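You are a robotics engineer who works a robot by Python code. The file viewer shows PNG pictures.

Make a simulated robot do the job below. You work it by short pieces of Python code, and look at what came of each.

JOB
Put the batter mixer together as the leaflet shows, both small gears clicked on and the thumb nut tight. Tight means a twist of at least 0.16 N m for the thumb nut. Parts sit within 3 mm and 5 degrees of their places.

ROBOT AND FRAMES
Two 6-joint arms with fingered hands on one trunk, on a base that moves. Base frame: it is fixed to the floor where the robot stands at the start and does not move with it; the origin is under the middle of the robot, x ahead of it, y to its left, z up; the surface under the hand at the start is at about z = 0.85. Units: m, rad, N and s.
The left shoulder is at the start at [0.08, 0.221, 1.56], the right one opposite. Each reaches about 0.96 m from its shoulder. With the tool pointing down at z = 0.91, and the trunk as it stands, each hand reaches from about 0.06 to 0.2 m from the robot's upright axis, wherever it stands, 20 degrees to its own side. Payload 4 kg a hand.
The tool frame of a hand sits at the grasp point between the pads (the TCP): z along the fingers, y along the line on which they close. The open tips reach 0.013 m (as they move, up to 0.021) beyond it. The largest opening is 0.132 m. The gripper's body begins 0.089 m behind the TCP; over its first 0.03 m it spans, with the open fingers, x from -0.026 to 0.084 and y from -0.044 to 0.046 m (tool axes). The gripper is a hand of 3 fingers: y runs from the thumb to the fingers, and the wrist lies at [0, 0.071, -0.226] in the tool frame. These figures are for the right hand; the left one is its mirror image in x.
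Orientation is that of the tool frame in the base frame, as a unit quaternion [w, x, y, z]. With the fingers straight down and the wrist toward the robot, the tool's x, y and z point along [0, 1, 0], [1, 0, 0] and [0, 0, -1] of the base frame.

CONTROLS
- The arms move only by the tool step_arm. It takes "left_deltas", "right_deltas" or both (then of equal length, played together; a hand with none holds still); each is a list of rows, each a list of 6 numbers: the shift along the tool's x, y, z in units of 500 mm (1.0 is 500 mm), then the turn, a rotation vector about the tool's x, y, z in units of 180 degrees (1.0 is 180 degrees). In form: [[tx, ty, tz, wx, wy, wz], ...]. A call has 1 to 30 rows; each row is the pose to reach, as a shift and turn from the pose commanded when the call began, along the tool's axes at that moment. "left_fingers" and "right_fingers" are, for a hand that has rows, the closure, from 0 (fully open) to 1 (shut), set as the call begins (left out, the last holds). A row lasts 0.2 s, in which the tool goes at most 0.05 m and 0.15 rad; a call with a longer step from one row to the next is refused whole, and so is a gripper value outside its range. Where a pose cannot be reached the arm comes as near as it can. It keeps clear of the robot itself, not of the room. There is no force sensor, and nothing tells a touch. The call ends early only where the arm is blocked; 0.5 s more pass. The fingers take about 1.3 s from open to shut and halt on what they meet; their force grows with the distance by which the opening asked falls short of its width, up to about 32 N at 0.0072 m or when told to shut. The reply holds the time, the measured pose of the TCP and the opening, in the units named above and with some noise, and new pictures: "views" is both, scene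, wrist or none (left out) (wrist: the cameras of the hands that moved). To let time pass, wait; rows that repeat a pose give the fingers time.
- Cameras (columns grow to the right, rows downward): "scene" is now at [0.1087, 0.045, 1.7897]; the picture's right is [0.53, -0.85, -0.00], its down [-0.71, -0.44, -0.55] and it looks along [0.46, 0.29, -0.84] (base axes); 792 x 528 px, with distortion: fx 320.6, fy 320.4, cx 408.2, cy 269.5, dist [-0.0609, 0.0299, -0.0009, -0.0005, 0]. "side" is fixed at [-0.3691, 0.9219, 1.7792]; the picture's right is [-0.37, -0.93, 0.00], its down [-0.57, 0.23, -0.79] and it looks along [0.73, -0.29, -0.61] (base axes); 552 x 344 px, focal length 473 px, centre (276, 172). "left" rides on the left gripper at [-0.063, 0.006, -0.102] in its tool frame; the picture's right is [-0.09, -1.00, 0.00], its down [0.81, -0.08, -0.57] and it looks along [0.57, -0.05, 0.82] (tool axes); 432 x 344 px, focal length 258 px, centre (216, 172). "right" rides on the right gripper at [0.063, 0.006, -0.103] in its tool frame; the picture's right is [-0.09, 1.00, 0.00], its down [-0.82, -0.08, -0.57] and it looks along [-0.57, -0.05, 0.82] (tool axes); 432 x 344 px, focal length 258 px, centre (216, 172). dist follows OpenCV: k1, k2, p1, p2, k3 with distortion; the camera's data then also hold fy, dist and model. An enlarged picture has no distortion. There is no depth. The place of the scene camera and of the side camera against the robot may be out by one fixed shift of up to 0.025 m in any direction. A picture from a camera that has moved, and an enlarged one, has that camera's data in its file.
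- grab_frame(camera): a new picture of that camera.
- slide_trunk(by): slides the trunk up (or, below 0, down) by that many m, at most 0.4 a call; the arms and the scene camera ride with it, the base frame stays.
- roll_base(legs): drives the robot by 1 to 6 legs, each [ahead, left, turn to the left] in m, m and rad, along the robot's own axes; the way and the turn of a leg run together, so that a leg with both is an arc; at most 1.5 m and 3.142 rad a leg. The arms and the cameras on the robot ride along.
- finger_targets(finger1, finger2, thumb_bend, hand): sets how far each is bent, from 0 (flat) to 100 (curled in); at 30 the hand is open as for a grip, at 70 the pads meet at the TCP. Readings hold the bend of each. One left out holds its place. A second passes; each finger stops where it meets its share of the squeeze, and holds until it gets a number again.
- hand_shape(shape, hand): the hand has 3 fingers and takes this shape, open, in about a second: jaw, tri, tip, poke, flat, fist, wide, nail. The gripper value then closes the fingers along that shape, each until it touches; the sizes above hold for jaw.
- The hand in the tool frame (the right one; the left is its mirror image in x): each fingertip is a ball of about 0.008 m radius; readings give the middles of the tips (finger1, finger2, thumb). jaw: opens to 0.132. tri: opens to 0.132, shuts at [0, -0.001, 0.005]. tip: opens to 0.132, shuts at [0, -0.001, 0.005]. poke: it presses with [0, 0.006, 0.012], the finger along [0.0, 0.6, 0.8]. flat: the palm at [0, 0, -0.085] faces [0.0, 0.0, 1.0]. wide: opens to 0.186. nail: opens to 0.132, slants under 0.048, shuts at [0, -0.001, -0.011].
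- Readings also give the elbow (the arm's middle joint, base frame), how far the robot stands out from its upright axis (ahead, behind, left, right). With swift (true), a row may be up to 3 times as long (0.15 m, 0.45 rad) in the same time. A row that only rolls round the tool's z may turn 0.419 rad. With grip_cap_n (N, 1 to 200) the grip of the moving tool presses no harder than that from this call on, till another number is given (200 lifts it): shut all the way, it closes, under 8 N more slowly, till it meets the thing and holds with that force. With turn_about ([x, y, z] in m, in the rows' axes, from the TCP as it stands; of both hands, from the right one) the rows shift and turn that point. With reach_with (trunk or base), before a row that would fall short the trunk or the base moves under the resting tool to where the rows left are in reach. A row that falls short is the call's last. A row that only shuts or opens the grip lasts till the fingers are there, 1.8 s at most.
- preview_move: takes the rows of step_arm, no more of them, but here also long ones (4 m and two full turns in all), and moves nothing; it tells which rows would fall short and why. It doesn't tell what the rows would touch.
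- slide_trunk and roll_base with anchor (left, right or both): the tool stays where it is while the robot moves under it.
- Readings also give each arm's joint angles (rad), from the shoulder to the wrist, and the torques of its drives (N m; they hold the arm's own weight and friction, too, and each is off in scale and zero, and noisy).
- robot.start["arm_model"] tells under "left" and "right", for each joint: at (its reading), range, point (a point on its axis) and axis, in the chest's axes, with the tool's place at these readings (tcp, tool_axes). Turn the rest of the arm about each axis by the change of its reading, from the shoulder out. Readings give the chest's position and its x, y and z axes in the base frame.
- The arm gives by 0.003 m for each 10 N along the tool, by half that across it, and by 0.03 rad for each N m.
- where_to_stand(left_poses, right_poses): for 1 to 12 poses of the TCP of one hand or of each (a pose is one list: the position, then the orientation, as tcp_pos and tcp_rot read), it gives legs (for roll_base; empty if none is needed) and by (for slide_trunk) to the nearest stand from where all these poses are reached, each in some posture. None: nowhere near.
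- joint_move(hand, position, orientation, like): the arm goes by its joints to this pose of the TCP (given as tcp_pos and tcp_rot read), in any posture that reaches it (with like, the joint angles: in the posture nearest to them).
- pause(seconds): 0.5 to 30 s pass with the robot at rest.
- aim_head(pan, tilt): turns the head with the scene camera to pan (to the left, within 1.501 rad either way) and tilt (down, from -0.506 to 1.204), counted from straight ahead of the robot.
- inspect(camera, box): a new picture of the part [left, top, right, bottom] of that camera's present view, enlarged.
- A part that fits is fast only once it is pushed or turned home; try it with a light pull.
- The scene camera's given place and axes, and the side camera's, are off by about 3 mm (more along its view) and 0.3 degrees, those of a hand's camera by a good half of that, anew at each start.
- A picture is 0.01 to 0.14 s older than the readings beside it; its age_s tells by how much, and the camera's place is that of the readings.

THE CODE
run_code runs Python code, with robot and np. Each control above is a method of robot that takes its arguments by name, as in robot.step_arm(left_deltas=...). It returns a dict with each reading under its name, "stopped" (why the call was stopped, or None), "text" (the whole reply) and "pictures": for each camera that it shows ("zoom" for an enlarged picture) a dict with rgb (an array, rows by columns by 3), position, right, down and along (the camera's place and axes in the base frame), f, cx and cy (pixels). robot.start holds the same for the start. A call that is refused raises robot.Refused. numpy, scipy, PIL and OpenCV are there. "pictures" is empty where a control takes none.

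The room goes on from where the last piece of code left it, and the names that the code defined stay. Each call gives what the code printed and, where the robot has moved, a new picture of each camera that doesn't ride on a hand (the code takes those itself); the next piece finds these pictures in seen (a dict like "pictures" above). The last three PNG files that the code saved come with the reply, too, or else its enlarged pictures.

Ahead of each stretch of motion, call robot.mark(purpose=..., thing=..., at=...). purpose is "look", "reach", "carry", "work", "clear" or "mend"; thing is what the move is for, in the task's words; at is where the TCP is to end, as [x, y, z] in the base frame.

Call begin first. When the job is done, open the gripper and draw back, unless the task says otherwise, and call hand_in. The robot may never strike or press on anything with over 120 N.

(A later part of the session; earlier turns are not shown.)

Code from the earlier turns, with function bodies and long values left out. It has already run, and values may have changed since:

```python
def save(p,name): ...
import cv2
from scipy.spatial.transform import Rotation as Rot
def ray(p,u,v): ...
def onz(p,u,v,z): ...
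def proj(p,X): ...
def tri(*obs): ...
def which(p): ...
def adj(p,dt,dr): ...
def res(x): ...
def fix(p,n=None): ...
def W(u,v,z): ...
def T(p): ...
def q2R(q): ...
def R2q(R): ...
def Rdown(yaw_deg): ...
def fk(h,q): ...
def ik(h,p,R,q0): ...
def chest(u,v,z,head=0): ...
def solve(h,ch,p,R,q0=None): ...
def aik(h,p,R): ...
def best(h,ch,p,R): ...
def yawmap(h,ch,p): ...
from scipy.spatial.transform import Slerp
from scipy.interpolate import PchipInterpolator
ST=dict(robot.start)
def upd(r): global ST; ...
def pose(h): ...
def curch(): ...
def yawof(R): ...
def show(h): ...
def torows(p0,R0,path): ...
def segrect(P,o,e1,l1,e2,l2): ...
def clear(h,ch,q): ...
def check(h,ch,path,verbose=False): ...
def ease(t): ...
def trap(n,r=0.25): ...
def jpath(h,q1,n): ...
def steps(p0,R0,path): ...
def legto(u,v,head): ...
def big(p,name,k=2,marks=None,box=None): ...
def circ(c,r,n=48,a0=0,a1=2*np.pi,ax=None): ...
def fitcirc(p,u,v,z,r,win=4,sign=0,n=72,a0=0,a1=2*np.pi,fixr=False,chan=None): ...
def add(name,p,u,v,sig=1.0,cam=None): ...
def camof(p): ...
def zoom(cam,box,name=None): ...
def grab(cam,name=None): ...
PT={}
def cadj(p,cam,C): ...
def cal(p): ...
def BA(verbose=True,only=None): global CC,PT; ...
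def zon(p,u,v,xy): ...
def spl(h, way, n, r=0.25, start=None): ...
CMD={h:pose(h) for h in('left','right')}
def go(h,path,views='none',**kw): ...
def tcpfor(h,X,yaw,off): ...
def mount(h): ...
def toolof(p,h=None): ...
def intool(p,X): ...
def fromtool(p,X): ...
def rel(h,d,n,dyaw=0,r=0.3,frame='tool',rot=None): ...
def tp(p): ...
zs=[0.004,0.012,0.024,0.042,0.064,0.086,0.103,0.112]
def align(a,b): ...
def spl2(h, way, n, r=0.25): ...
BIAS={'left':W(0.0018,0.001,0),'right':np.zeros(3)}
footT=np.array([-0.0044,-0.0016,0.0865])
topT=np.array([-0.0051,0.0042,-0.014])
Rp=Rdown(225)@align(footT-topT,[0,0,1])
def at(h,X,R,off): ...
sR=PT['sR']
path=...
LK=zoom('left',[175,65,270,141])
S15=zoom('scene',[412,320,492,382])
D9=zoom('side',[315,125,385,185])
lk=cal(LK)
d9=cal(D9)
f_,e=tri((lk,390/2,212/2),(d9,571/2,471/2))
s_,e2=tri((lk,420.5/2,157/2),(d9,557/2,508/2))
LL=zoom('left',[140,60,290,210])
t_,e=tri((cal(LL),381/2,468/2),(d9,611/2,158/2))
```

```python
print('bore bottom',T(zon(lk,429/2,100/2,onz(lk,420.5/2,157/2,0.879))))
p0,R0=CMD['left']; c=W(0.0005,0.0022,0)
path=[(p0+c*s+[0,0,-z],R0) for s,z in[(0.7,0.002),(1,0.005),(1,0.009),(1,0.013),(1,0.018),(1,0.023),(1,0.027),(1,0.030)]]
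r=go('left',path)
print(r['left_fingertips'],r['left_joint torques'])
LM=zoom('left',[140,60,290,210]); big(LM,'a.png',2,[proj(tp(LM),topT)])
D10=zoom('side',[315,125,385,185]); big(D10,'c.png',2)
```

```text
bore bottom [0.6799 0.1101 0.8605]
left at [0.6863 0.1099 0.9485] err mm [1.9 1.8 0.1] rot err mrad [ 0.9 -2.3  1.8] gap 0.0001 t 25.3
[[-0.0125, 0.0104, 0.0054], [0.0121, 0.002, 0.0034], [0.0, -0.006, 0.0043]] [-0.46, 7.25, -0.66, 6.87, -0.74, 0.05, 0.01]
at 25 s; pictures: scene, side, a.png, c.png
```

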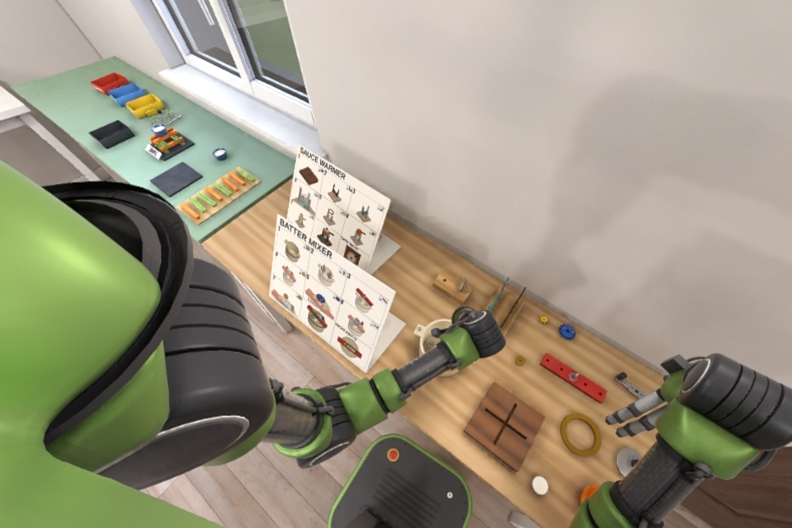

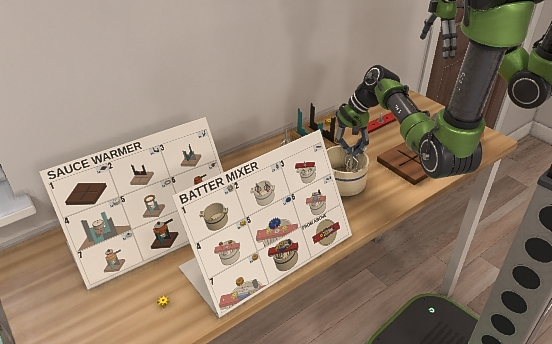

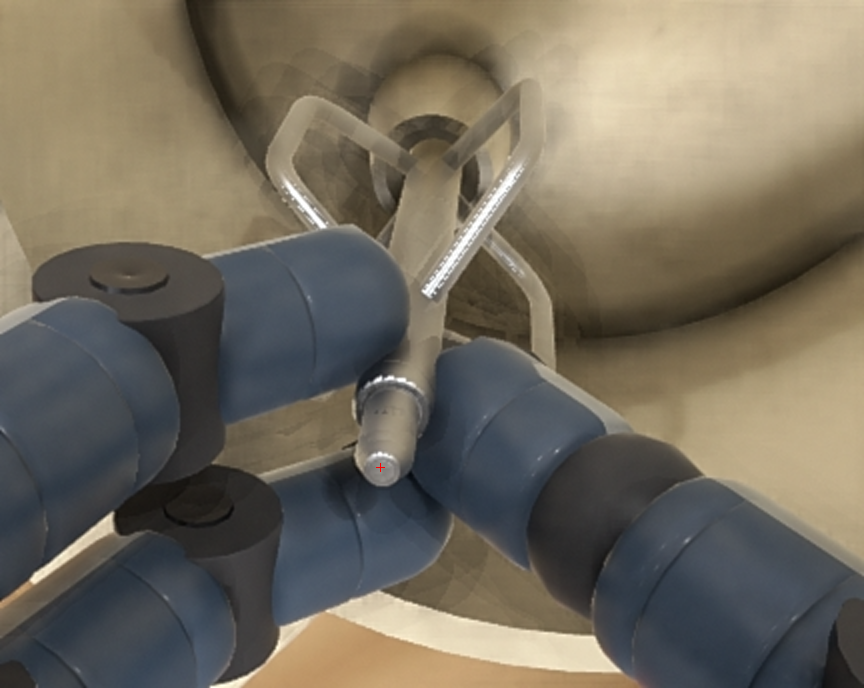

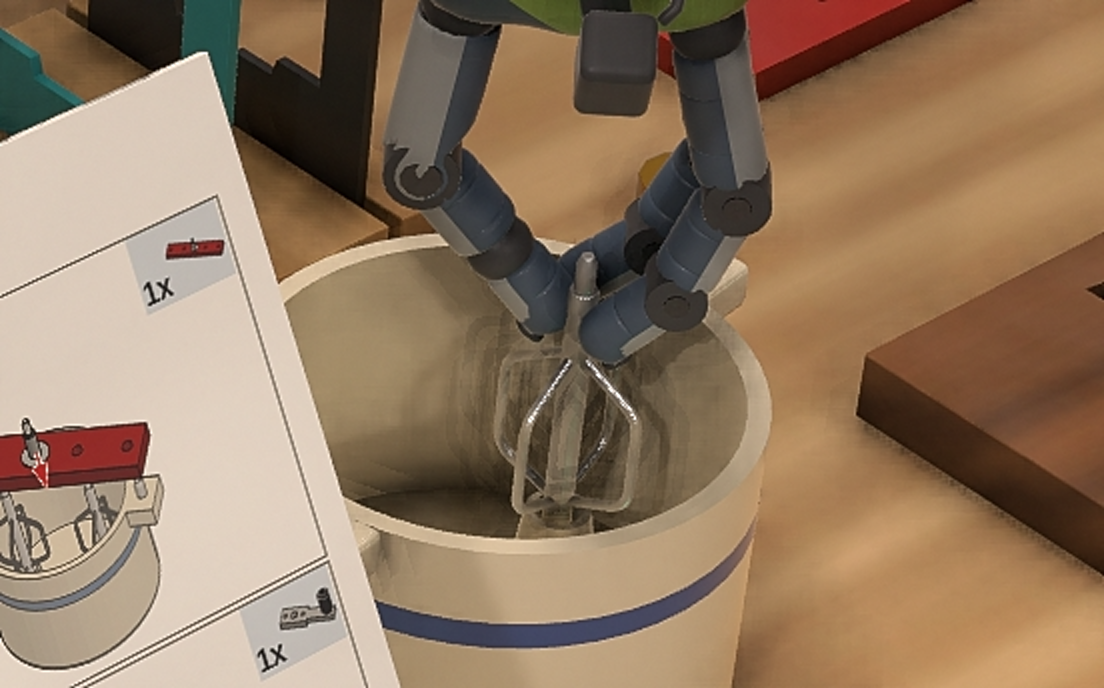

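```python
robot.mark(purpose='work',thing='first beater',at=(CMD['left'][0]+[0,0,-.002]).tolist())
r=go('left',rel('left',[0,0,-0.0025],2,frame='w'))
print(r['left_fingertips'],r['left_joint torques'])
LN=zoom('left',[140,60,290,210]); big(LN,'a.png',2,[proj(tp(LN),topT)])
D11=zoom('side',[315,125,385,185]); big(D11,'c.png',2)
def shift(pa,pb,box):
    a=cv2.cvtColor(np.asarray(pa['rgb']).astype('uint8'),cv2.COLOR_RGB2GRAY).astype('float32'); b=cv2.cvtColor(np.asarray(pb['rgb']).astype('uint8'),cv2.COLOR_RGB2GRAY).astype('float32')
    x0,y0,x1,y1=box; m=14; X0=max(0,x0-m);Y0=max(0,y0-m); res=cv2.matchTemplate(b[Y0:y1+m,X0:x1+m],a[y0:y1,x0:x1],cv2.TM_CCOEFF_NORMED); j,i=np.unravel_index(res.argmax(),res.shape)
    def sub(v,k): return 0 if k<1 or k>len(v)-2 else 0.5*(v[k-1]-v[k+1])/(v[k-1]-2*v[k]+v[k+1])
    return np.round([i+sub(res[j],i)+X0-x0,j+sub(res[:,i],j)+Y0-y0,res.max()],2)
print('wires',shift(D10,D11,[255,180,325,225]),'hand',shift(D10,D11,[345,85,390,125]),'bowl',shift(D10,D11,[340,230,390,290]),'px/mm',D11['f']/1.41/1000*0.8)
```

```text
left at [0.6853 0.1084 0.9473] err mm [0.8 0.3 1.4] rot err mrad [-1.8 -3.   1.9] gap 0.0001 t 26.2
[[-0.0125, 0.0104, 0.0054], [0.0121, 0.002, 0.0034], [0.0, -0.006, 0.0043]] [0.23, 6.89, -0.76, 6.03, -0.41, -0.01, 0.03]
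wires [-0.13  0.37  0.85] hand [-0.21  1.8   0.98] bowl [-0.01 -0.01  1.  ] px/mm 1.537248226950355
at 26 s; pictures: scene, side, a.png, c.png
```

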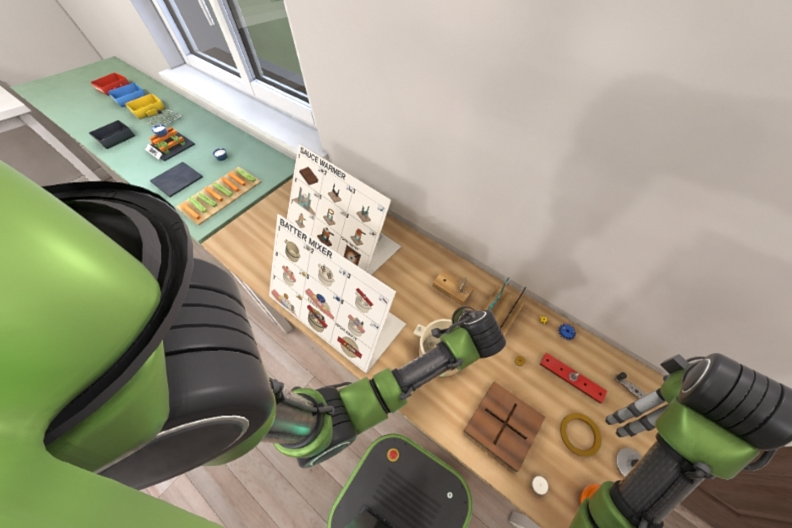

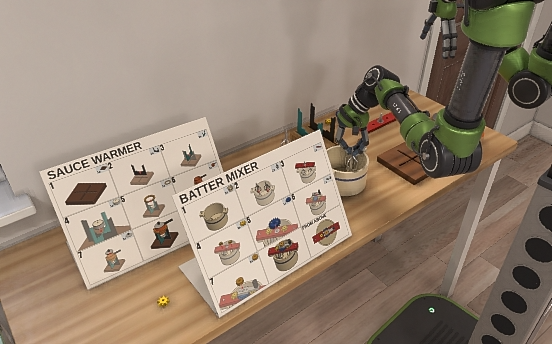

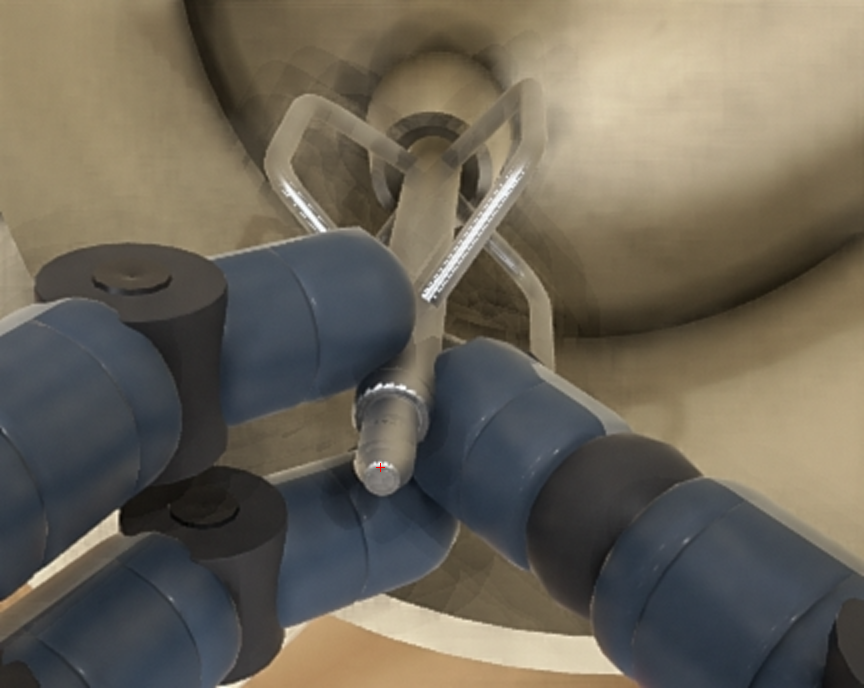

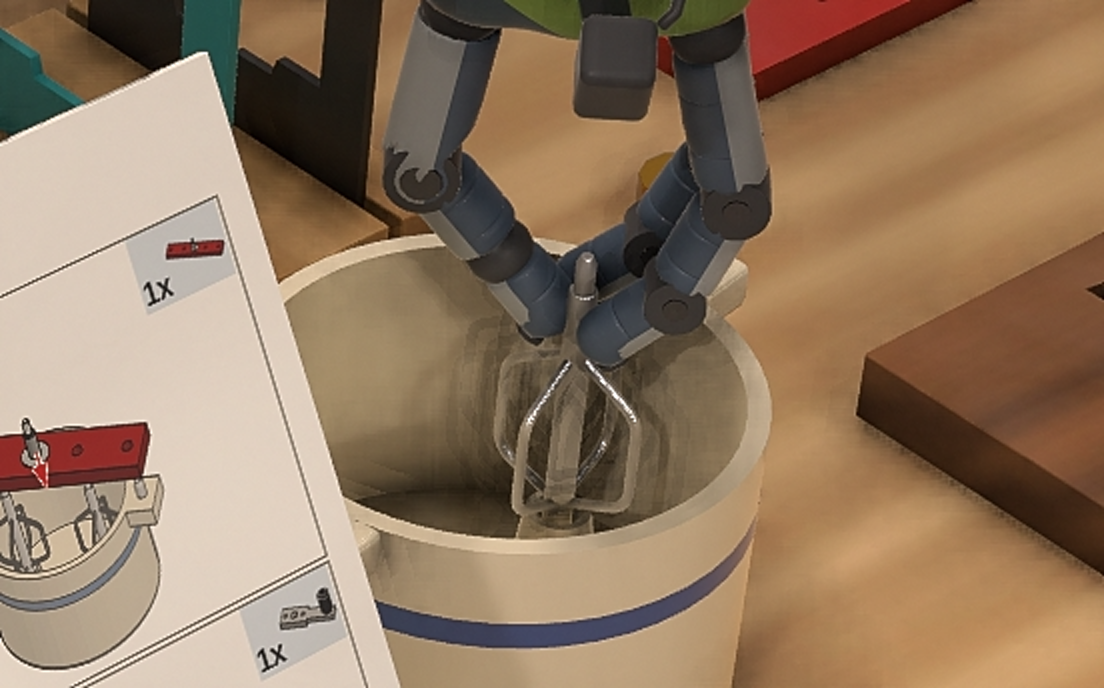

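```python
BIAS['left']=W(0.0015,0.0005,0.0003)
robot.mark(purpose='clear',thing='first beater',at=(CMD['left'][0]+[0,0,.045]).tolist())
p0,R0=CMD['left']; Rg=Rdown(207); gT=np.array([-0.0057,0.003,0])
pre=at('left',[*PT['b2'][:2],0.99],Rg,gT)
up=[(p0+[0,0,z],R0) for z in (0.001,0.004,0.012,0.026)]
CMD0=CMD['left']; CMD['left']=up[-1]
rest=spl2('left',[(p0+W(.01,.005,0.05),R0),(pre+W(-.03,-.012,0.018),Rg),(pre,Rg)],10,0.2); CMD['left']=CMD0
path=up+rest; print(steps(*CMD0,path),check('left',curch(),path))
for p,R in path: print(T(p))
robot.mark(purpose='reach',thing='second beater',at=[*pre[:2].tolist(),0.945])
r=go('left',path,fingers=0.87); print(r['left_fingertips'])
LO=zoom('left',[140,60,290,180]); big(LO,'a.png',2,[proj(cal(LO),PT['b2'])])
S16=zoom('scene',[402,312,492,382]); big(S16,'b.png',1)
D12=zoom('side',[315,125,385,185]); big(D12,'c.png',2)
```

```text
(np.float64(0.03135181674669906), 0.051204769449508164) (np.float64(0.481), {'leaf': 0.089, 'leaf2': 0.204, 'wall': 0.062})
[0.6845 0.1081 0.9469]
[0.6845 0.1081 0.9499]
[0.6845 0.1081 0.9579]
[0.6845 0.1081 0.9719]
[0.6878 0.1098 0.9832]
[0.6989 0.1154 0.9972]
[0.7179 0.1254 1.0009]
[0.7414 0.1379 1.0037]
[0.7679 0.1519 1.0056]
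[0.7957 0.1663 1.0069]
[0.8233 0.18   1.0075]
[0.8492 0.192  1.0076]
[0.8697 0.2003 0.996 ]
[0.8779 0.2034 0.9897]
left at [0.878  0.2015 0.9886] err mm [ 0.1 -1.9 -1.1] rot err mrad [-4.4  1.   1.8] gap 0.0169 t 29.5
[[-0.0116, 0.0172, 0.0052], [0.0122, 0.0161, 0.0046], [0.0005, -0.0165, 0.0043]]
at 30 s; pictures: scene, side, a.png, b.png, c.png
```

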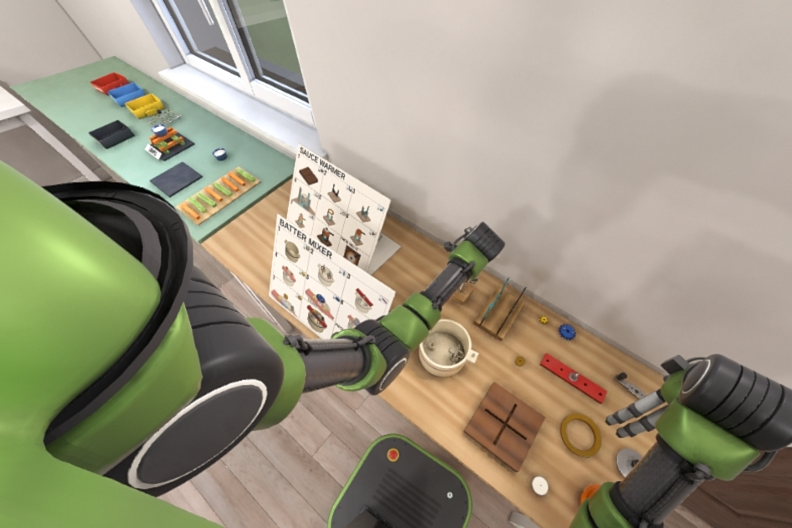

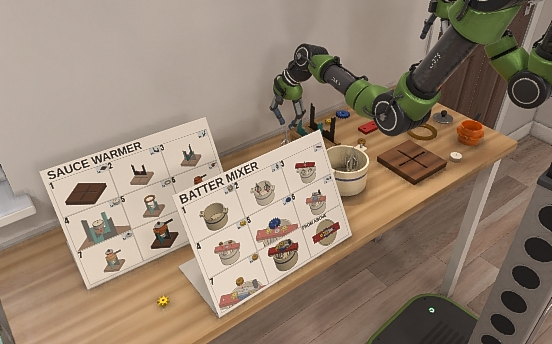

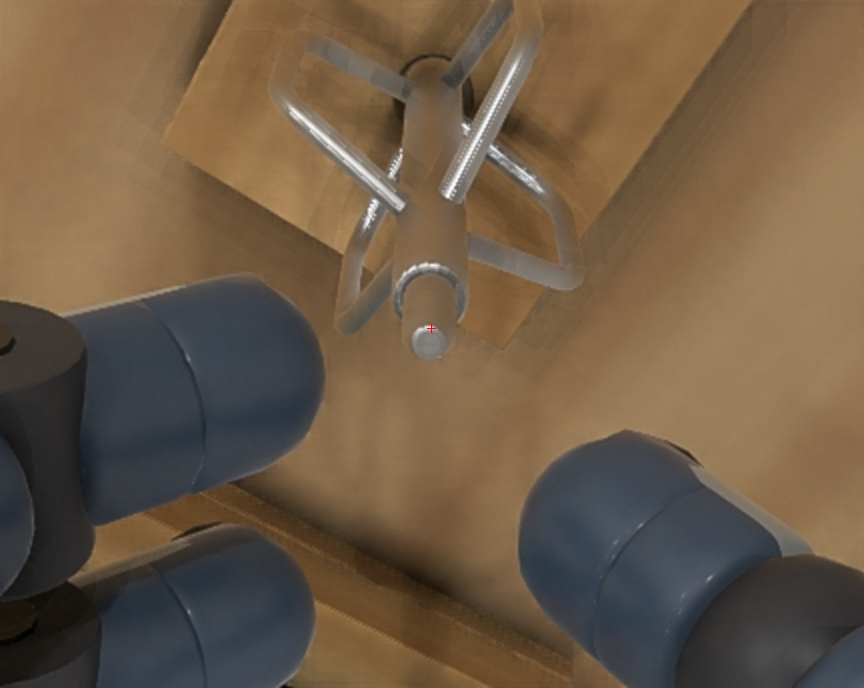

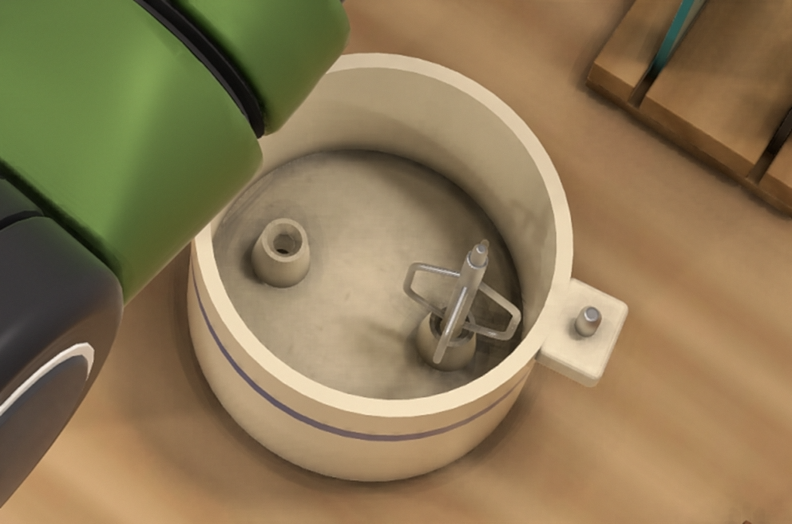

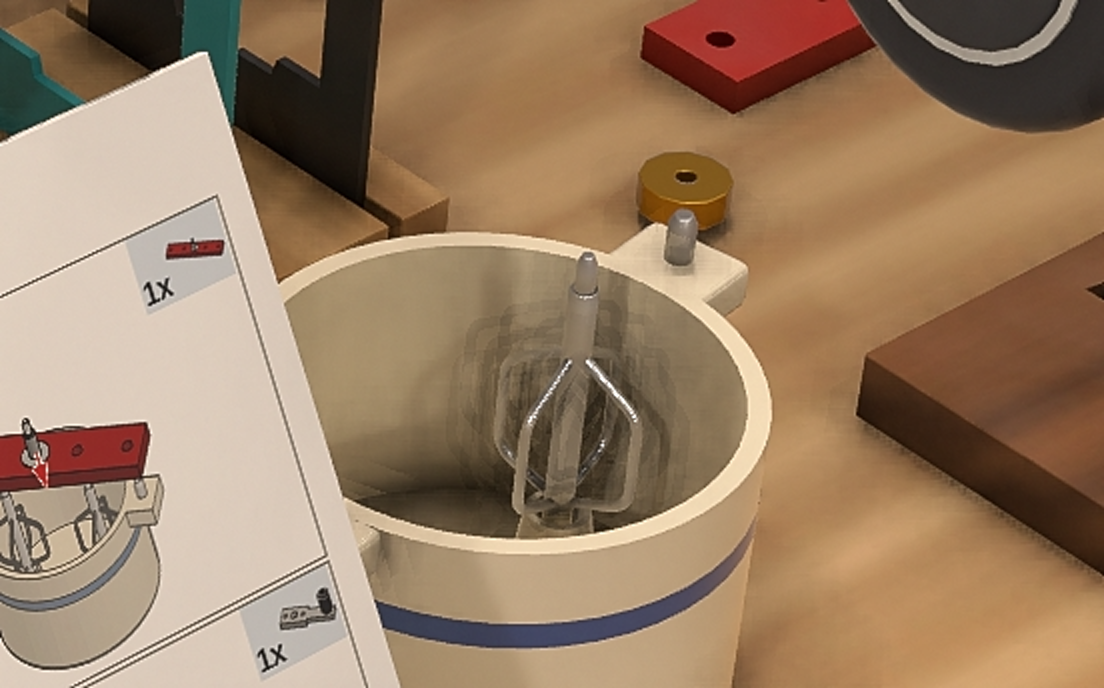

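```python
X=onz(tp(LO),429/2,342/2,0.0296); print(X)
d=X-np.array([-0.0057,0.0025,-0.0145]); print(d)
p0,R0=CMD['left']
path=[(p0+R0@np.array([d[0]*min(1,3*s),d[1]*min(1,3*s),d[2]*s]),R0) for s in trap(6,.3)]
r=go('left',path)
LP=zoom('left',[140,90,290,210]); big(LP,'a.png',2,[proj(tp(LP),[-0.0057,0.0025,-0.0145])])
print('first beater top',T(tri((cal(S16),483,244),(cal(D12),588/2,257/2))[0]),'pinR',T(tri((cal(S16),592,314.5),(cal(D12),684/2,214/2))[0]))
```

```text
[-0.0049 -0.      0.0296]
[ 0.0008 -0.0025  0.0441]
left at [0.8824 0.2042 0.9447] err mm [ 1.9  0.4 -0.9] rot err mrad [-2.8 -0.3  1.8] gap 0.0169 t 31.1
first beater top [0.6806 0.1085 0.9616] pinR [0.6865 0.0649 0.953 ]
at 31 s; pictures: scene, side, a.png
```

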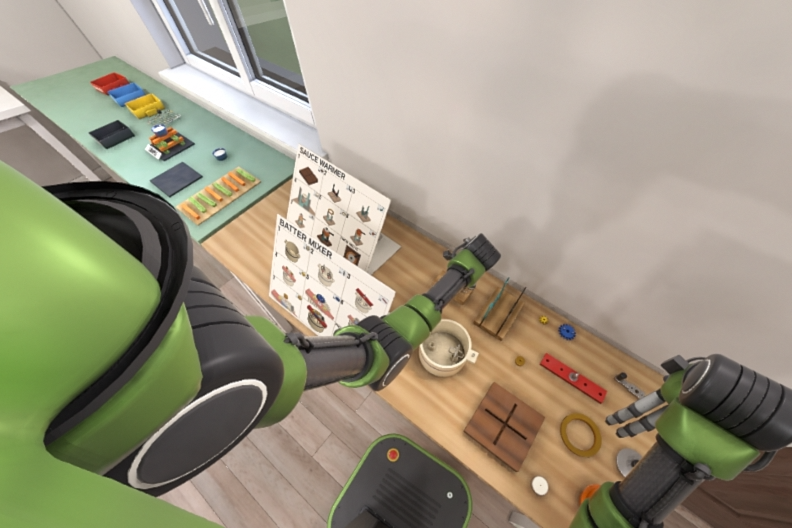

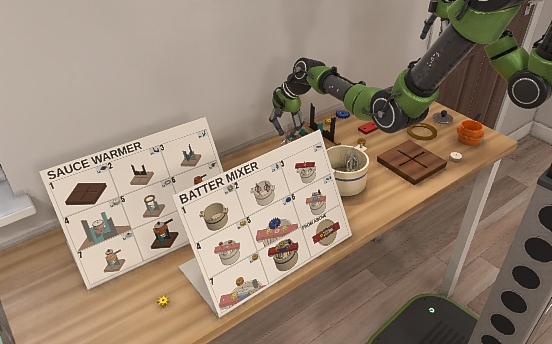

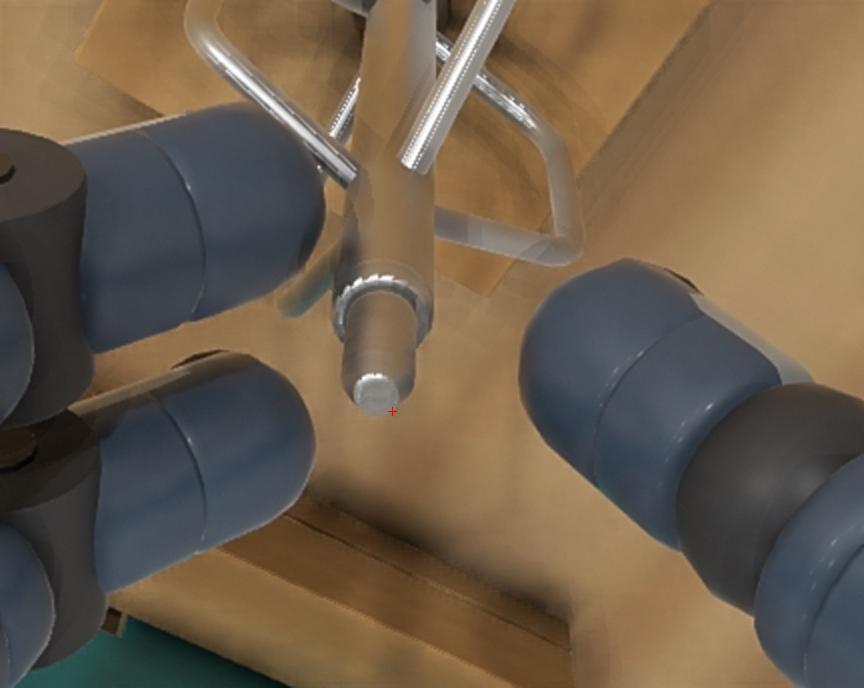

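```python
r=go('left',[CMD['left']],fingers=1.0); print(r['left_fingertips'])
LQ=zoom('left',[140,60,290,210]); big(LQ,'c.png',2)
ok=r['left_fingertips'][0][1]-r['left_fingertips'][2][1]>0.0145
if ok:
    robot.mark(purpose='carry',thing='second beater',at=[*PT['sL'][:2].tolist(),0.95])
    p0,R0=CMD['left']
    r=go('left',[(p0+[0,0,z],R0) for z in zs])
    LR=zoom('left',[140,60,290,210]); big(LR,'a.png',2)
    D13=zoom('side',[255,85,335,150]); big(D13,'b.png',2)
```

```text
left at [0.8806 0.2036 0.9448] err mm [ 0.2 -0.2 -0.8] rot err mrad [-2.8 -0.3  1.8] gap 0.0001 t 32.8
[[-0.0117, 0.0095, 0.0059], [0.0123, 0.0006, 0.0018], [-0.0005, -0.0062, 0.002]]
left at [0.88   0.2049 1.0576] err mm [-0.5  1.2  0. ] rot err mrad [-2.5 -3.1  1.8] gap 0.0 t 35.0
at 35 s; pictures: scene, side, c.png, a.png, b.png
```

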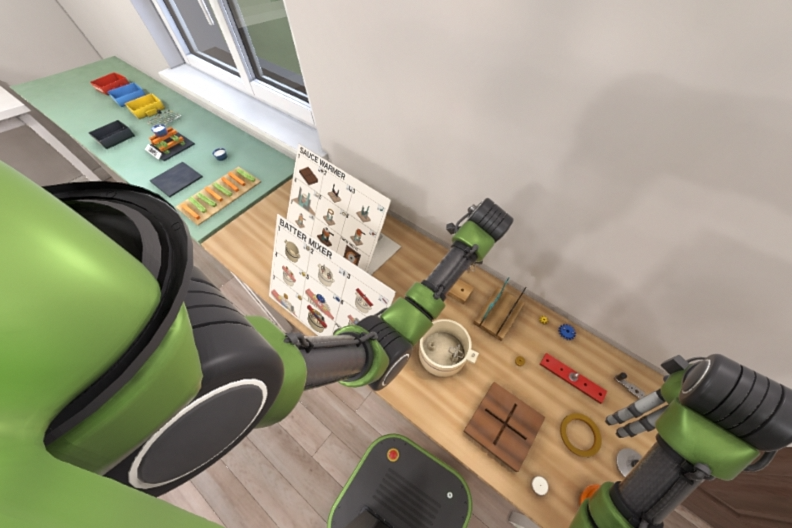

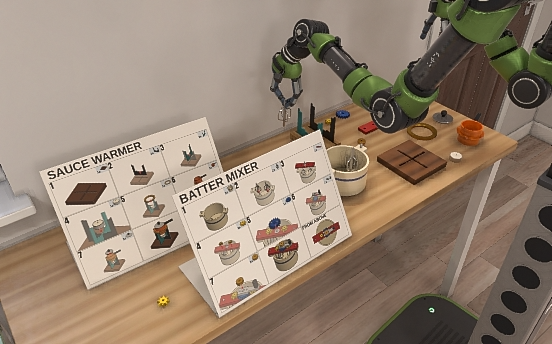

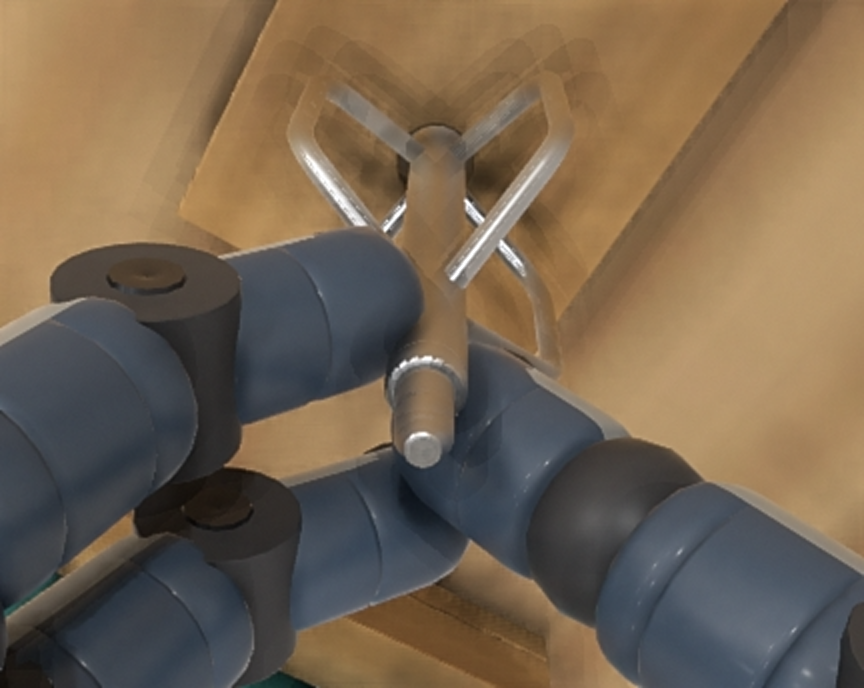

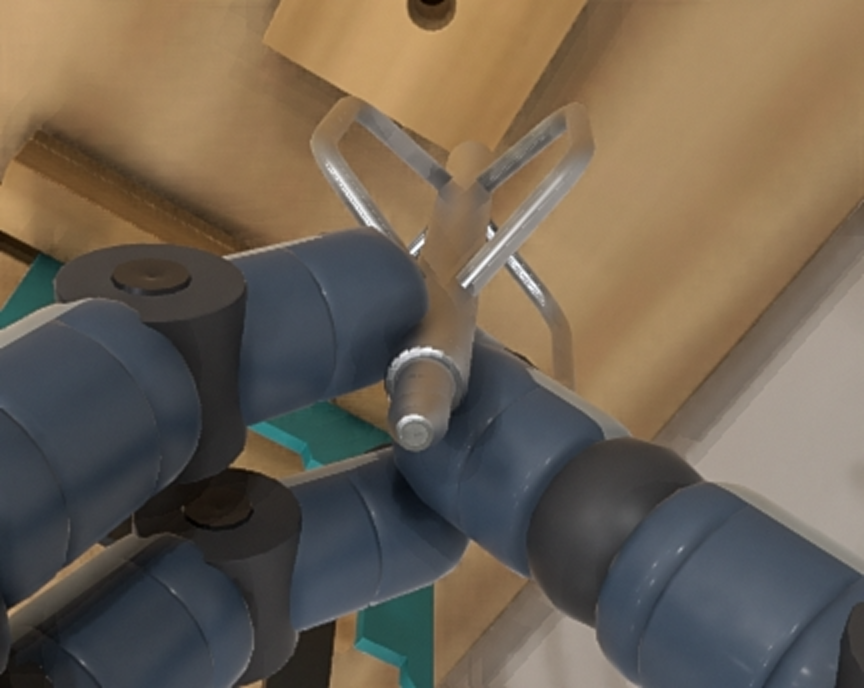

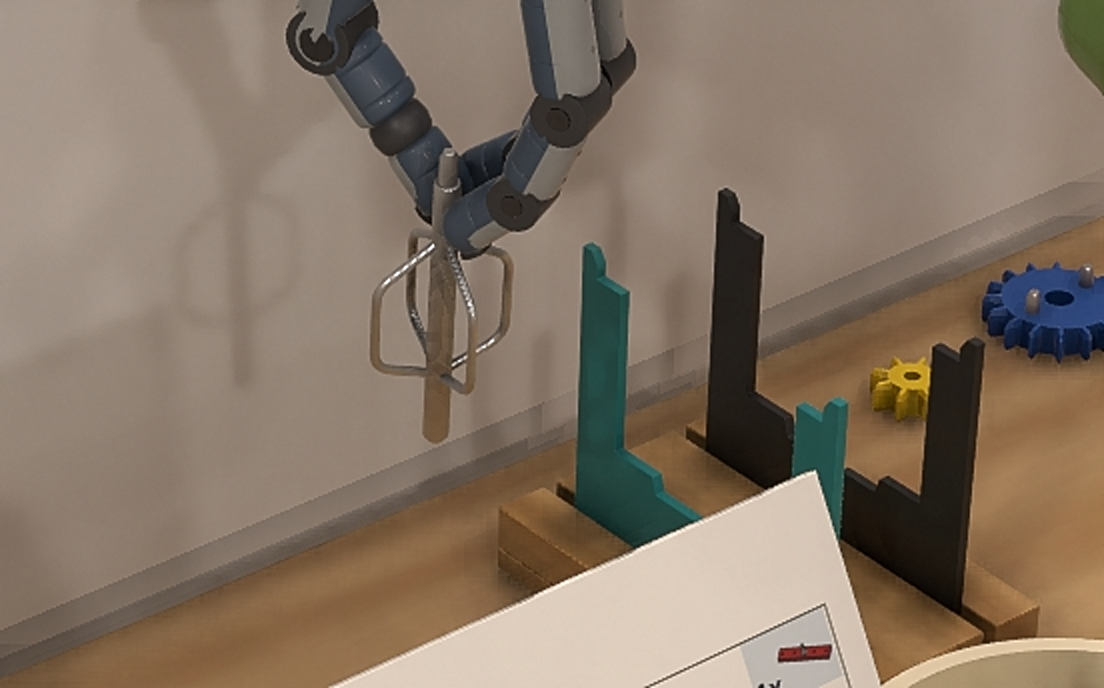

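```python
lr=cal(LR); d13=cal(D13)
foot,e=tri((lr,470/2,165/2),(d13,436/2,430/2)); top,e2=tri((lr,414/2,433/2),(d13,450/2,152/2))
print(T(foot),e,T(top),e2,np.linalg.norm(top-foot),intool(LR,foot),intool(LR,top))
lr=tp(LR)
for zt in(-0.012,-0.0135,-0.015):
    t_=onz(lr,414/2,433/2,zt); f_=onz(lr,470/2,165/2,zt+0.1); print(t_,f_,np.linalg.norm(t_-f_),onz(lr,425/2,384/2,zt+0.0115))
for u,v in[(322,145),(583,143)]: print(onz(lr,u/2,v/2,0.030))
print(ST['left_fingertips'])
```

```text
[0.8866 0.2075 0.9718] [0.0002, 0.0002] [0.8745 0.2129 1.0723] [0.0002, 0.0002] 0.10140297846808215 [ 0.0003 -0.0069  0.0854] [-0.0098  0.0015 -0.0151]
[-0.0078  0.0015 -0.012 ] [ 0.0012 -0.0069  0.088 ] 0.1007580483474281 [-0.0065  0.0005 -0.0005]
[-0.0087  0.0015 -0.0135] [ 0.0007 -0.0068  0.0865] 0.1007922082430043 [-0.0073  0.0005 -0.002 ]
[-0.0096  0.0016 -0.015 ] [ 0.0002 -0.0067  0.085 ] 0.10082802152634229 [-0.0081  0.0006 -0.0035]
[-0.019   0.0134  0.03  ]
[-0.0219 -0.0158  0.03  ]
[[-0.0114, 0.0085, 0.0057], [0.0123, 0.0006, 0.0018], [-0.0005, -0.0062, 0.002]]
at 35 s; pictures: none, as the robot has not moved
```

```python
footT=np.array([0.0005,-0.0068,0.086]); topT=np.array([-0.009,0.0015,-0.014])
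Rp=Rdown(229)@align(footT-topT,[0,0,1]); BIAS['left']=W(0.001,0.0,0.0003)
sL=PT['sL']
path=spl2('left',[(at('left',[*(sL[:2]+W(.035,.004,0)[:2]),0.975],Rp,footT),Rp),(at('left',[*sL[:2],0.95],Rp,footT),Rp),(at('left',[*sL[:2],0.892],Rp,footT),Rp)],16)
c=check('left',curch(),path); print(steps(*CMD['left'],path),c)
assert c[0]>0.1 and c[1]['leaf']>0.015
r=go('left',path); print(r['left_fingertips'])
LS=zoom('left',[175,65,280,149]); big(LS,'a.png',2,[proj(cal(LS),PT['sL']),proj(tp(LS),footT)])
LT=zoom('left',[140,60,290,210]); big(LT,'b.png',2,[proj(tp(LT),topT)])
D14=zoom('side',[305,125,375,185]); big(D14,'c.png',2)
```

```text
(np.float64(0.02559609538714779), 0.04796938371584209) (np.float64(0.313), {'leaf': 0.049, 'leaf2': 0.214, 'wall': 0.064})
left at [0.6711 0.1742 0.9768] err mm [-1.6 -0.6 -0.8] rot err mrad [ 1.7  5.2 -3. ] gap 0.0 t 38.7
[[-0.0114, 0.0085, 0.0057], [0.0123, 0.0006, 0.0018], [0.0007, -0.0062, 0.0027]]
at 39 s; pictures: scene, side, a.png, b.png, c.png
```

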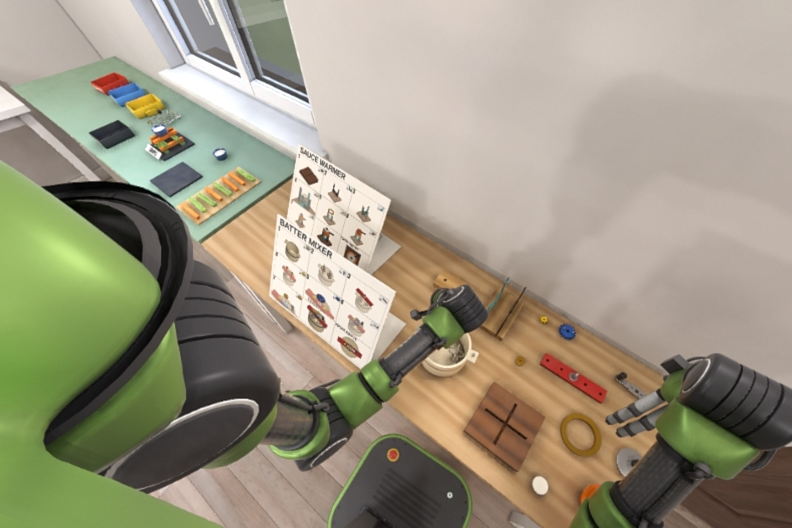

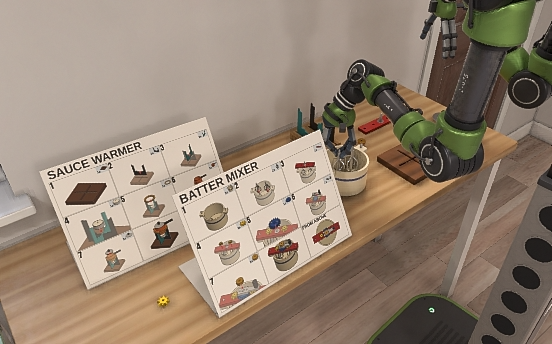

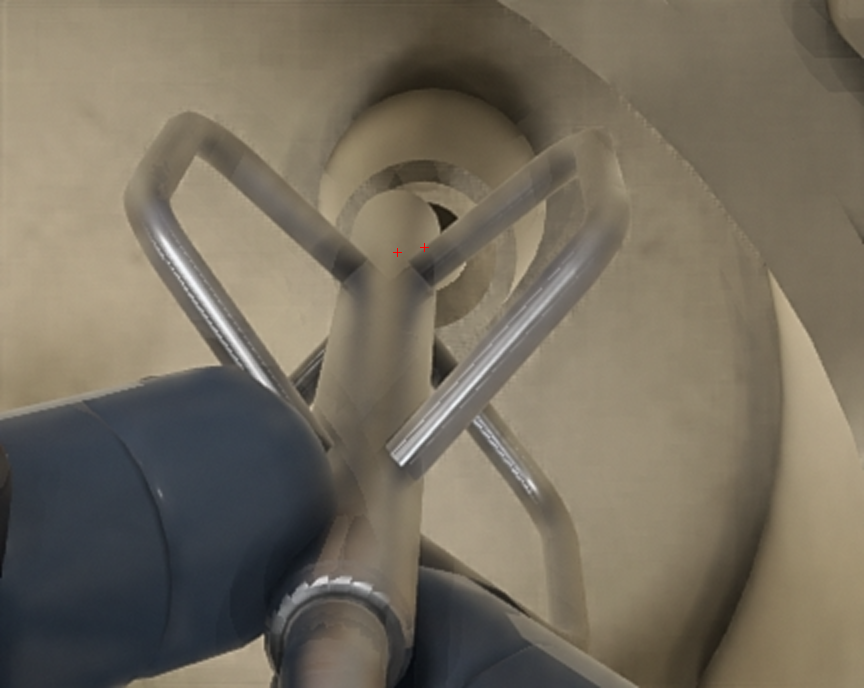

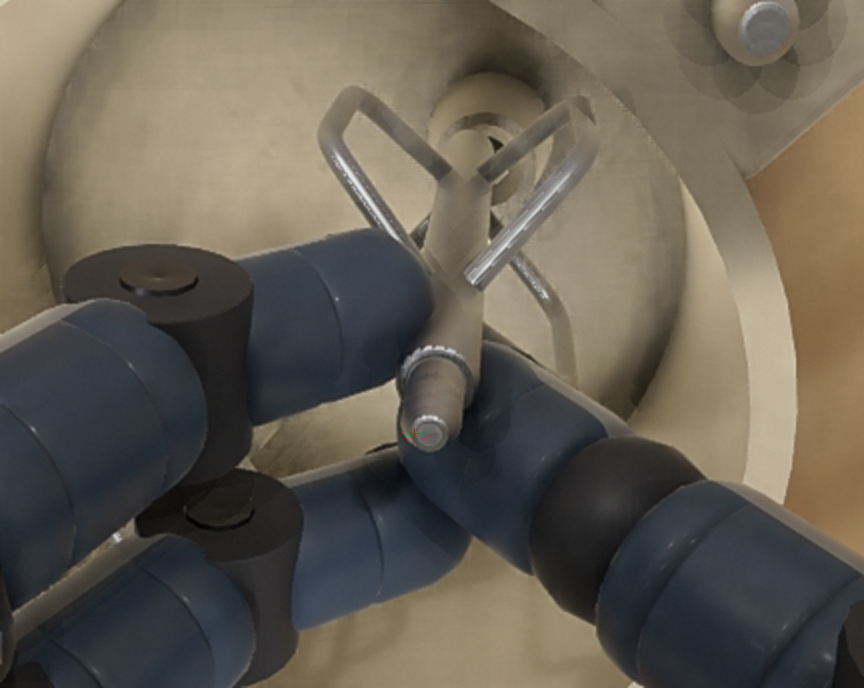

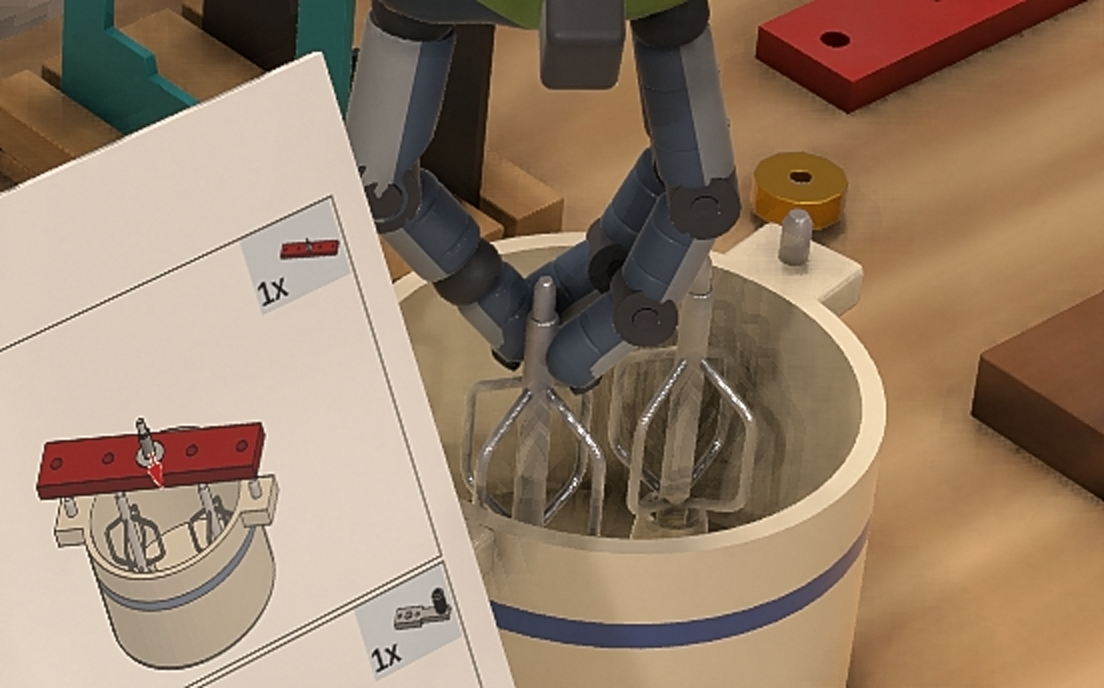

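```python
ls=cal(LS); 
s_=onz(ls,425.5/2,250/2,0.879); f_=onz(ls,396/2,233/2,0.891); t_=onz(cal(LT),430/2,434/2,0.9915)
print('corr',T(s_-f_),'axis',T(t_-f_), T(tri((cal(LT),430/2,434/2),(cal(D14),546/2,281/2))[0]))
c=(s_-f_)*[1,1,0]; assert np.linalg.norm(c)<0.005
tilt=align(t_-f_,[0,0,1]); print(Rot.from_matrix(tilt).as_rotvec())
p0,R0=CMD['left']; fw=p0+R0@footT; rv=Rot.from_matrix(tilt).as_rotvec()*0.7
path=[]
for s,z in[(0.7,0.002),(1,0.005),(1,0.009),(1,0.013),(1,0.018),(1,0.023),(1,0.027),(1,0.030),(1,0.0315)]:
    Rn=Rot.from_rotvec(rv*s).as_matrix()@R0; path.append((fw+c*s+[0,0,-z]-Rn@footT,Rn))
r=go('left',path)
print(r['left_fingertips'],r['left_joint torques'])
LU=zoom('left',[140,60,290,210]); big(LU,'a.png',2,[proj(tp(LU),topT)])
D15=zoom('side',[305,125,375,185]); big(D15,'c.png',2)
```

```text
corr [ 0.0047 -0.0005 -0.012 ] axis [ 0.003  -0.0001  0.1005] [0.6659 0.1802 0.9923]
[ 0.0067 -0.0288  0.    ]
left at [0.6765 0.1753 0.9469] err mm [0.8 1.  0.7] rot err mrad [ 0.2 -0.   1.5] gap 0.0 t 41.1
[[-0.0112, 0.0015, 0.0028], [0.0117, 0.0029, 0.0037], [-0.0004, -0.0032, 0.0027]] [1.18, 6.77, -0.19, 6.25, -1.04, 0.03, -0.12]
at 41 s; pictures: scene, side, a.png, c.png
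```

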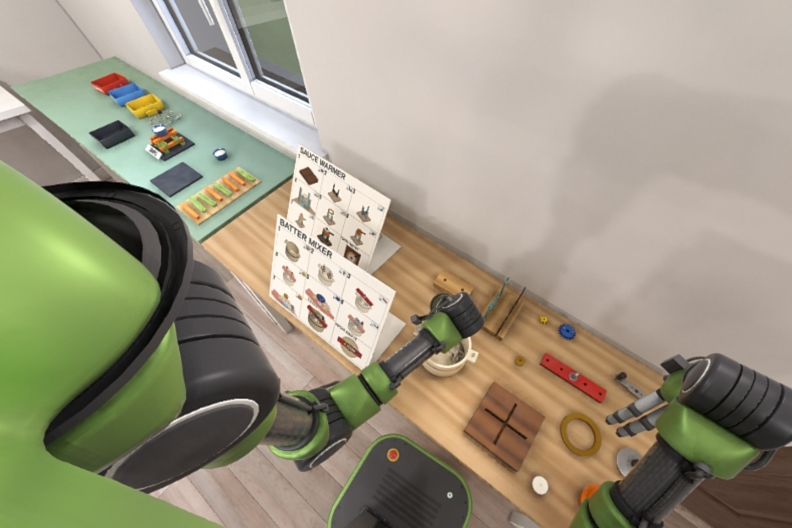

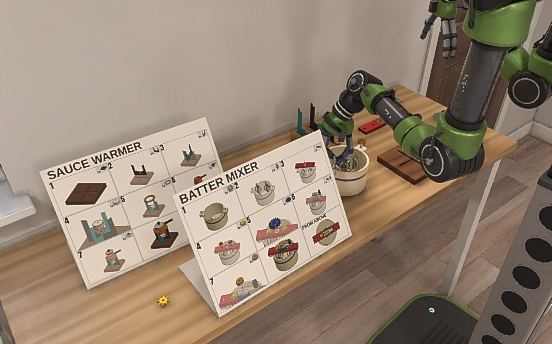

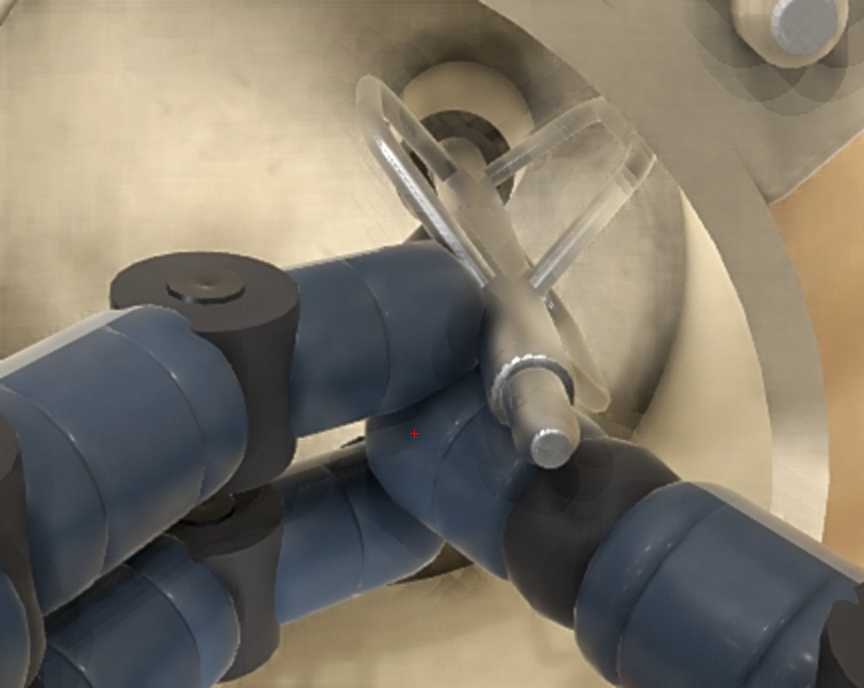

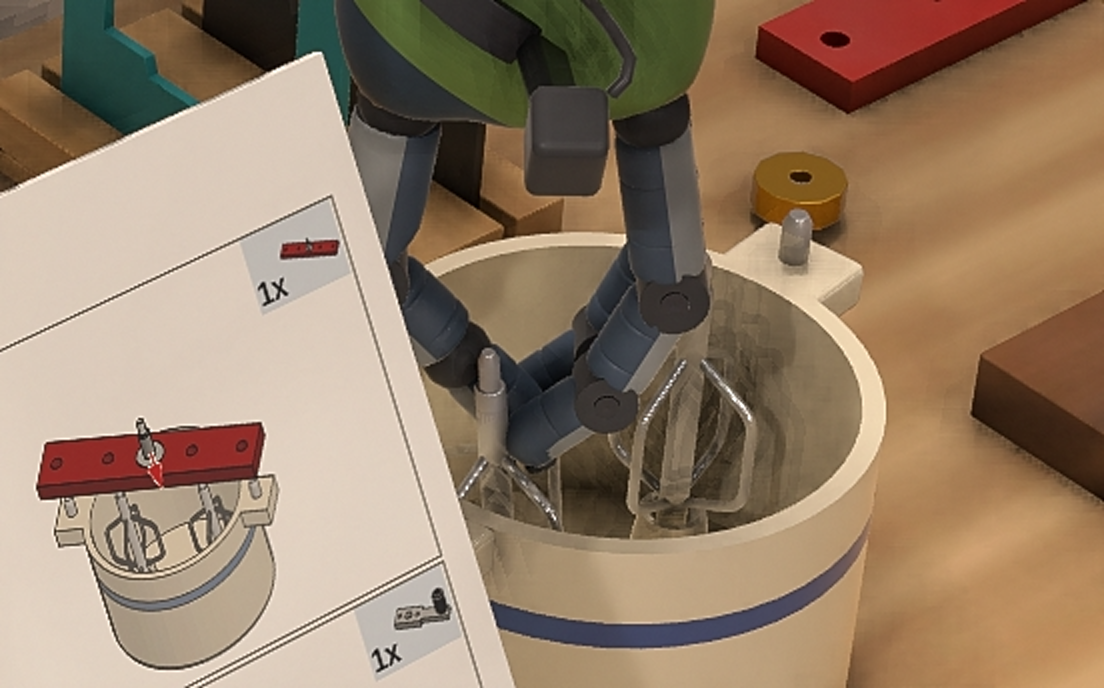

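```python
lu=cal(LU); d15=cal(D15)
t_,e=tri((lu,549/2,449/2),(d15,488/2,353/2)); print('top',T(t_),e,'tool',intool(LU,t_))
s_=onz(lu,455/2,168/2,0.879); print('socket',T(s_),T(PT['sL']))
w_,e=tri((lu,517/2,297/2),(d15,494/2,458/2)); print('wiretop',T(w_),e)
ax=(t_-s_)/np.linalg.norm(t_-s_); print('axis',T(ax),np.degrees(np.arccos(ax[2])),'length above socket',np.linalg.norm(t_-s_))
print('bowl shift',shift(D14,D15,[380,100,440,160]))
LV=zoom('left',[195,70,267,127]); big(LV,'a.png',2)
S17=zoom('scene',[412,320,492,382]); big(S17,'b.png',1)
LW=grab('left'); big(LW,'c.png',2)
```

```text
top [0.6744 0.1892 0.9693] [0.0001, 0.0001] tool [-0.013  -0.0093 -0.0215]
socket [0.6673 0.1793 0.879 ] [0.6678 0.1795 0.8789]
wiretop [0.6713 0.1874 0.9375] [0.0003, 0.0003]
axis [0.0777 0.1089 0.991 ] 7.6902071066906394 length above socket 0.09111823707844971
bowl shift [-0.02  0.01  1.  ]
at 41 s; pictures: a.png, b.png, c.png
```

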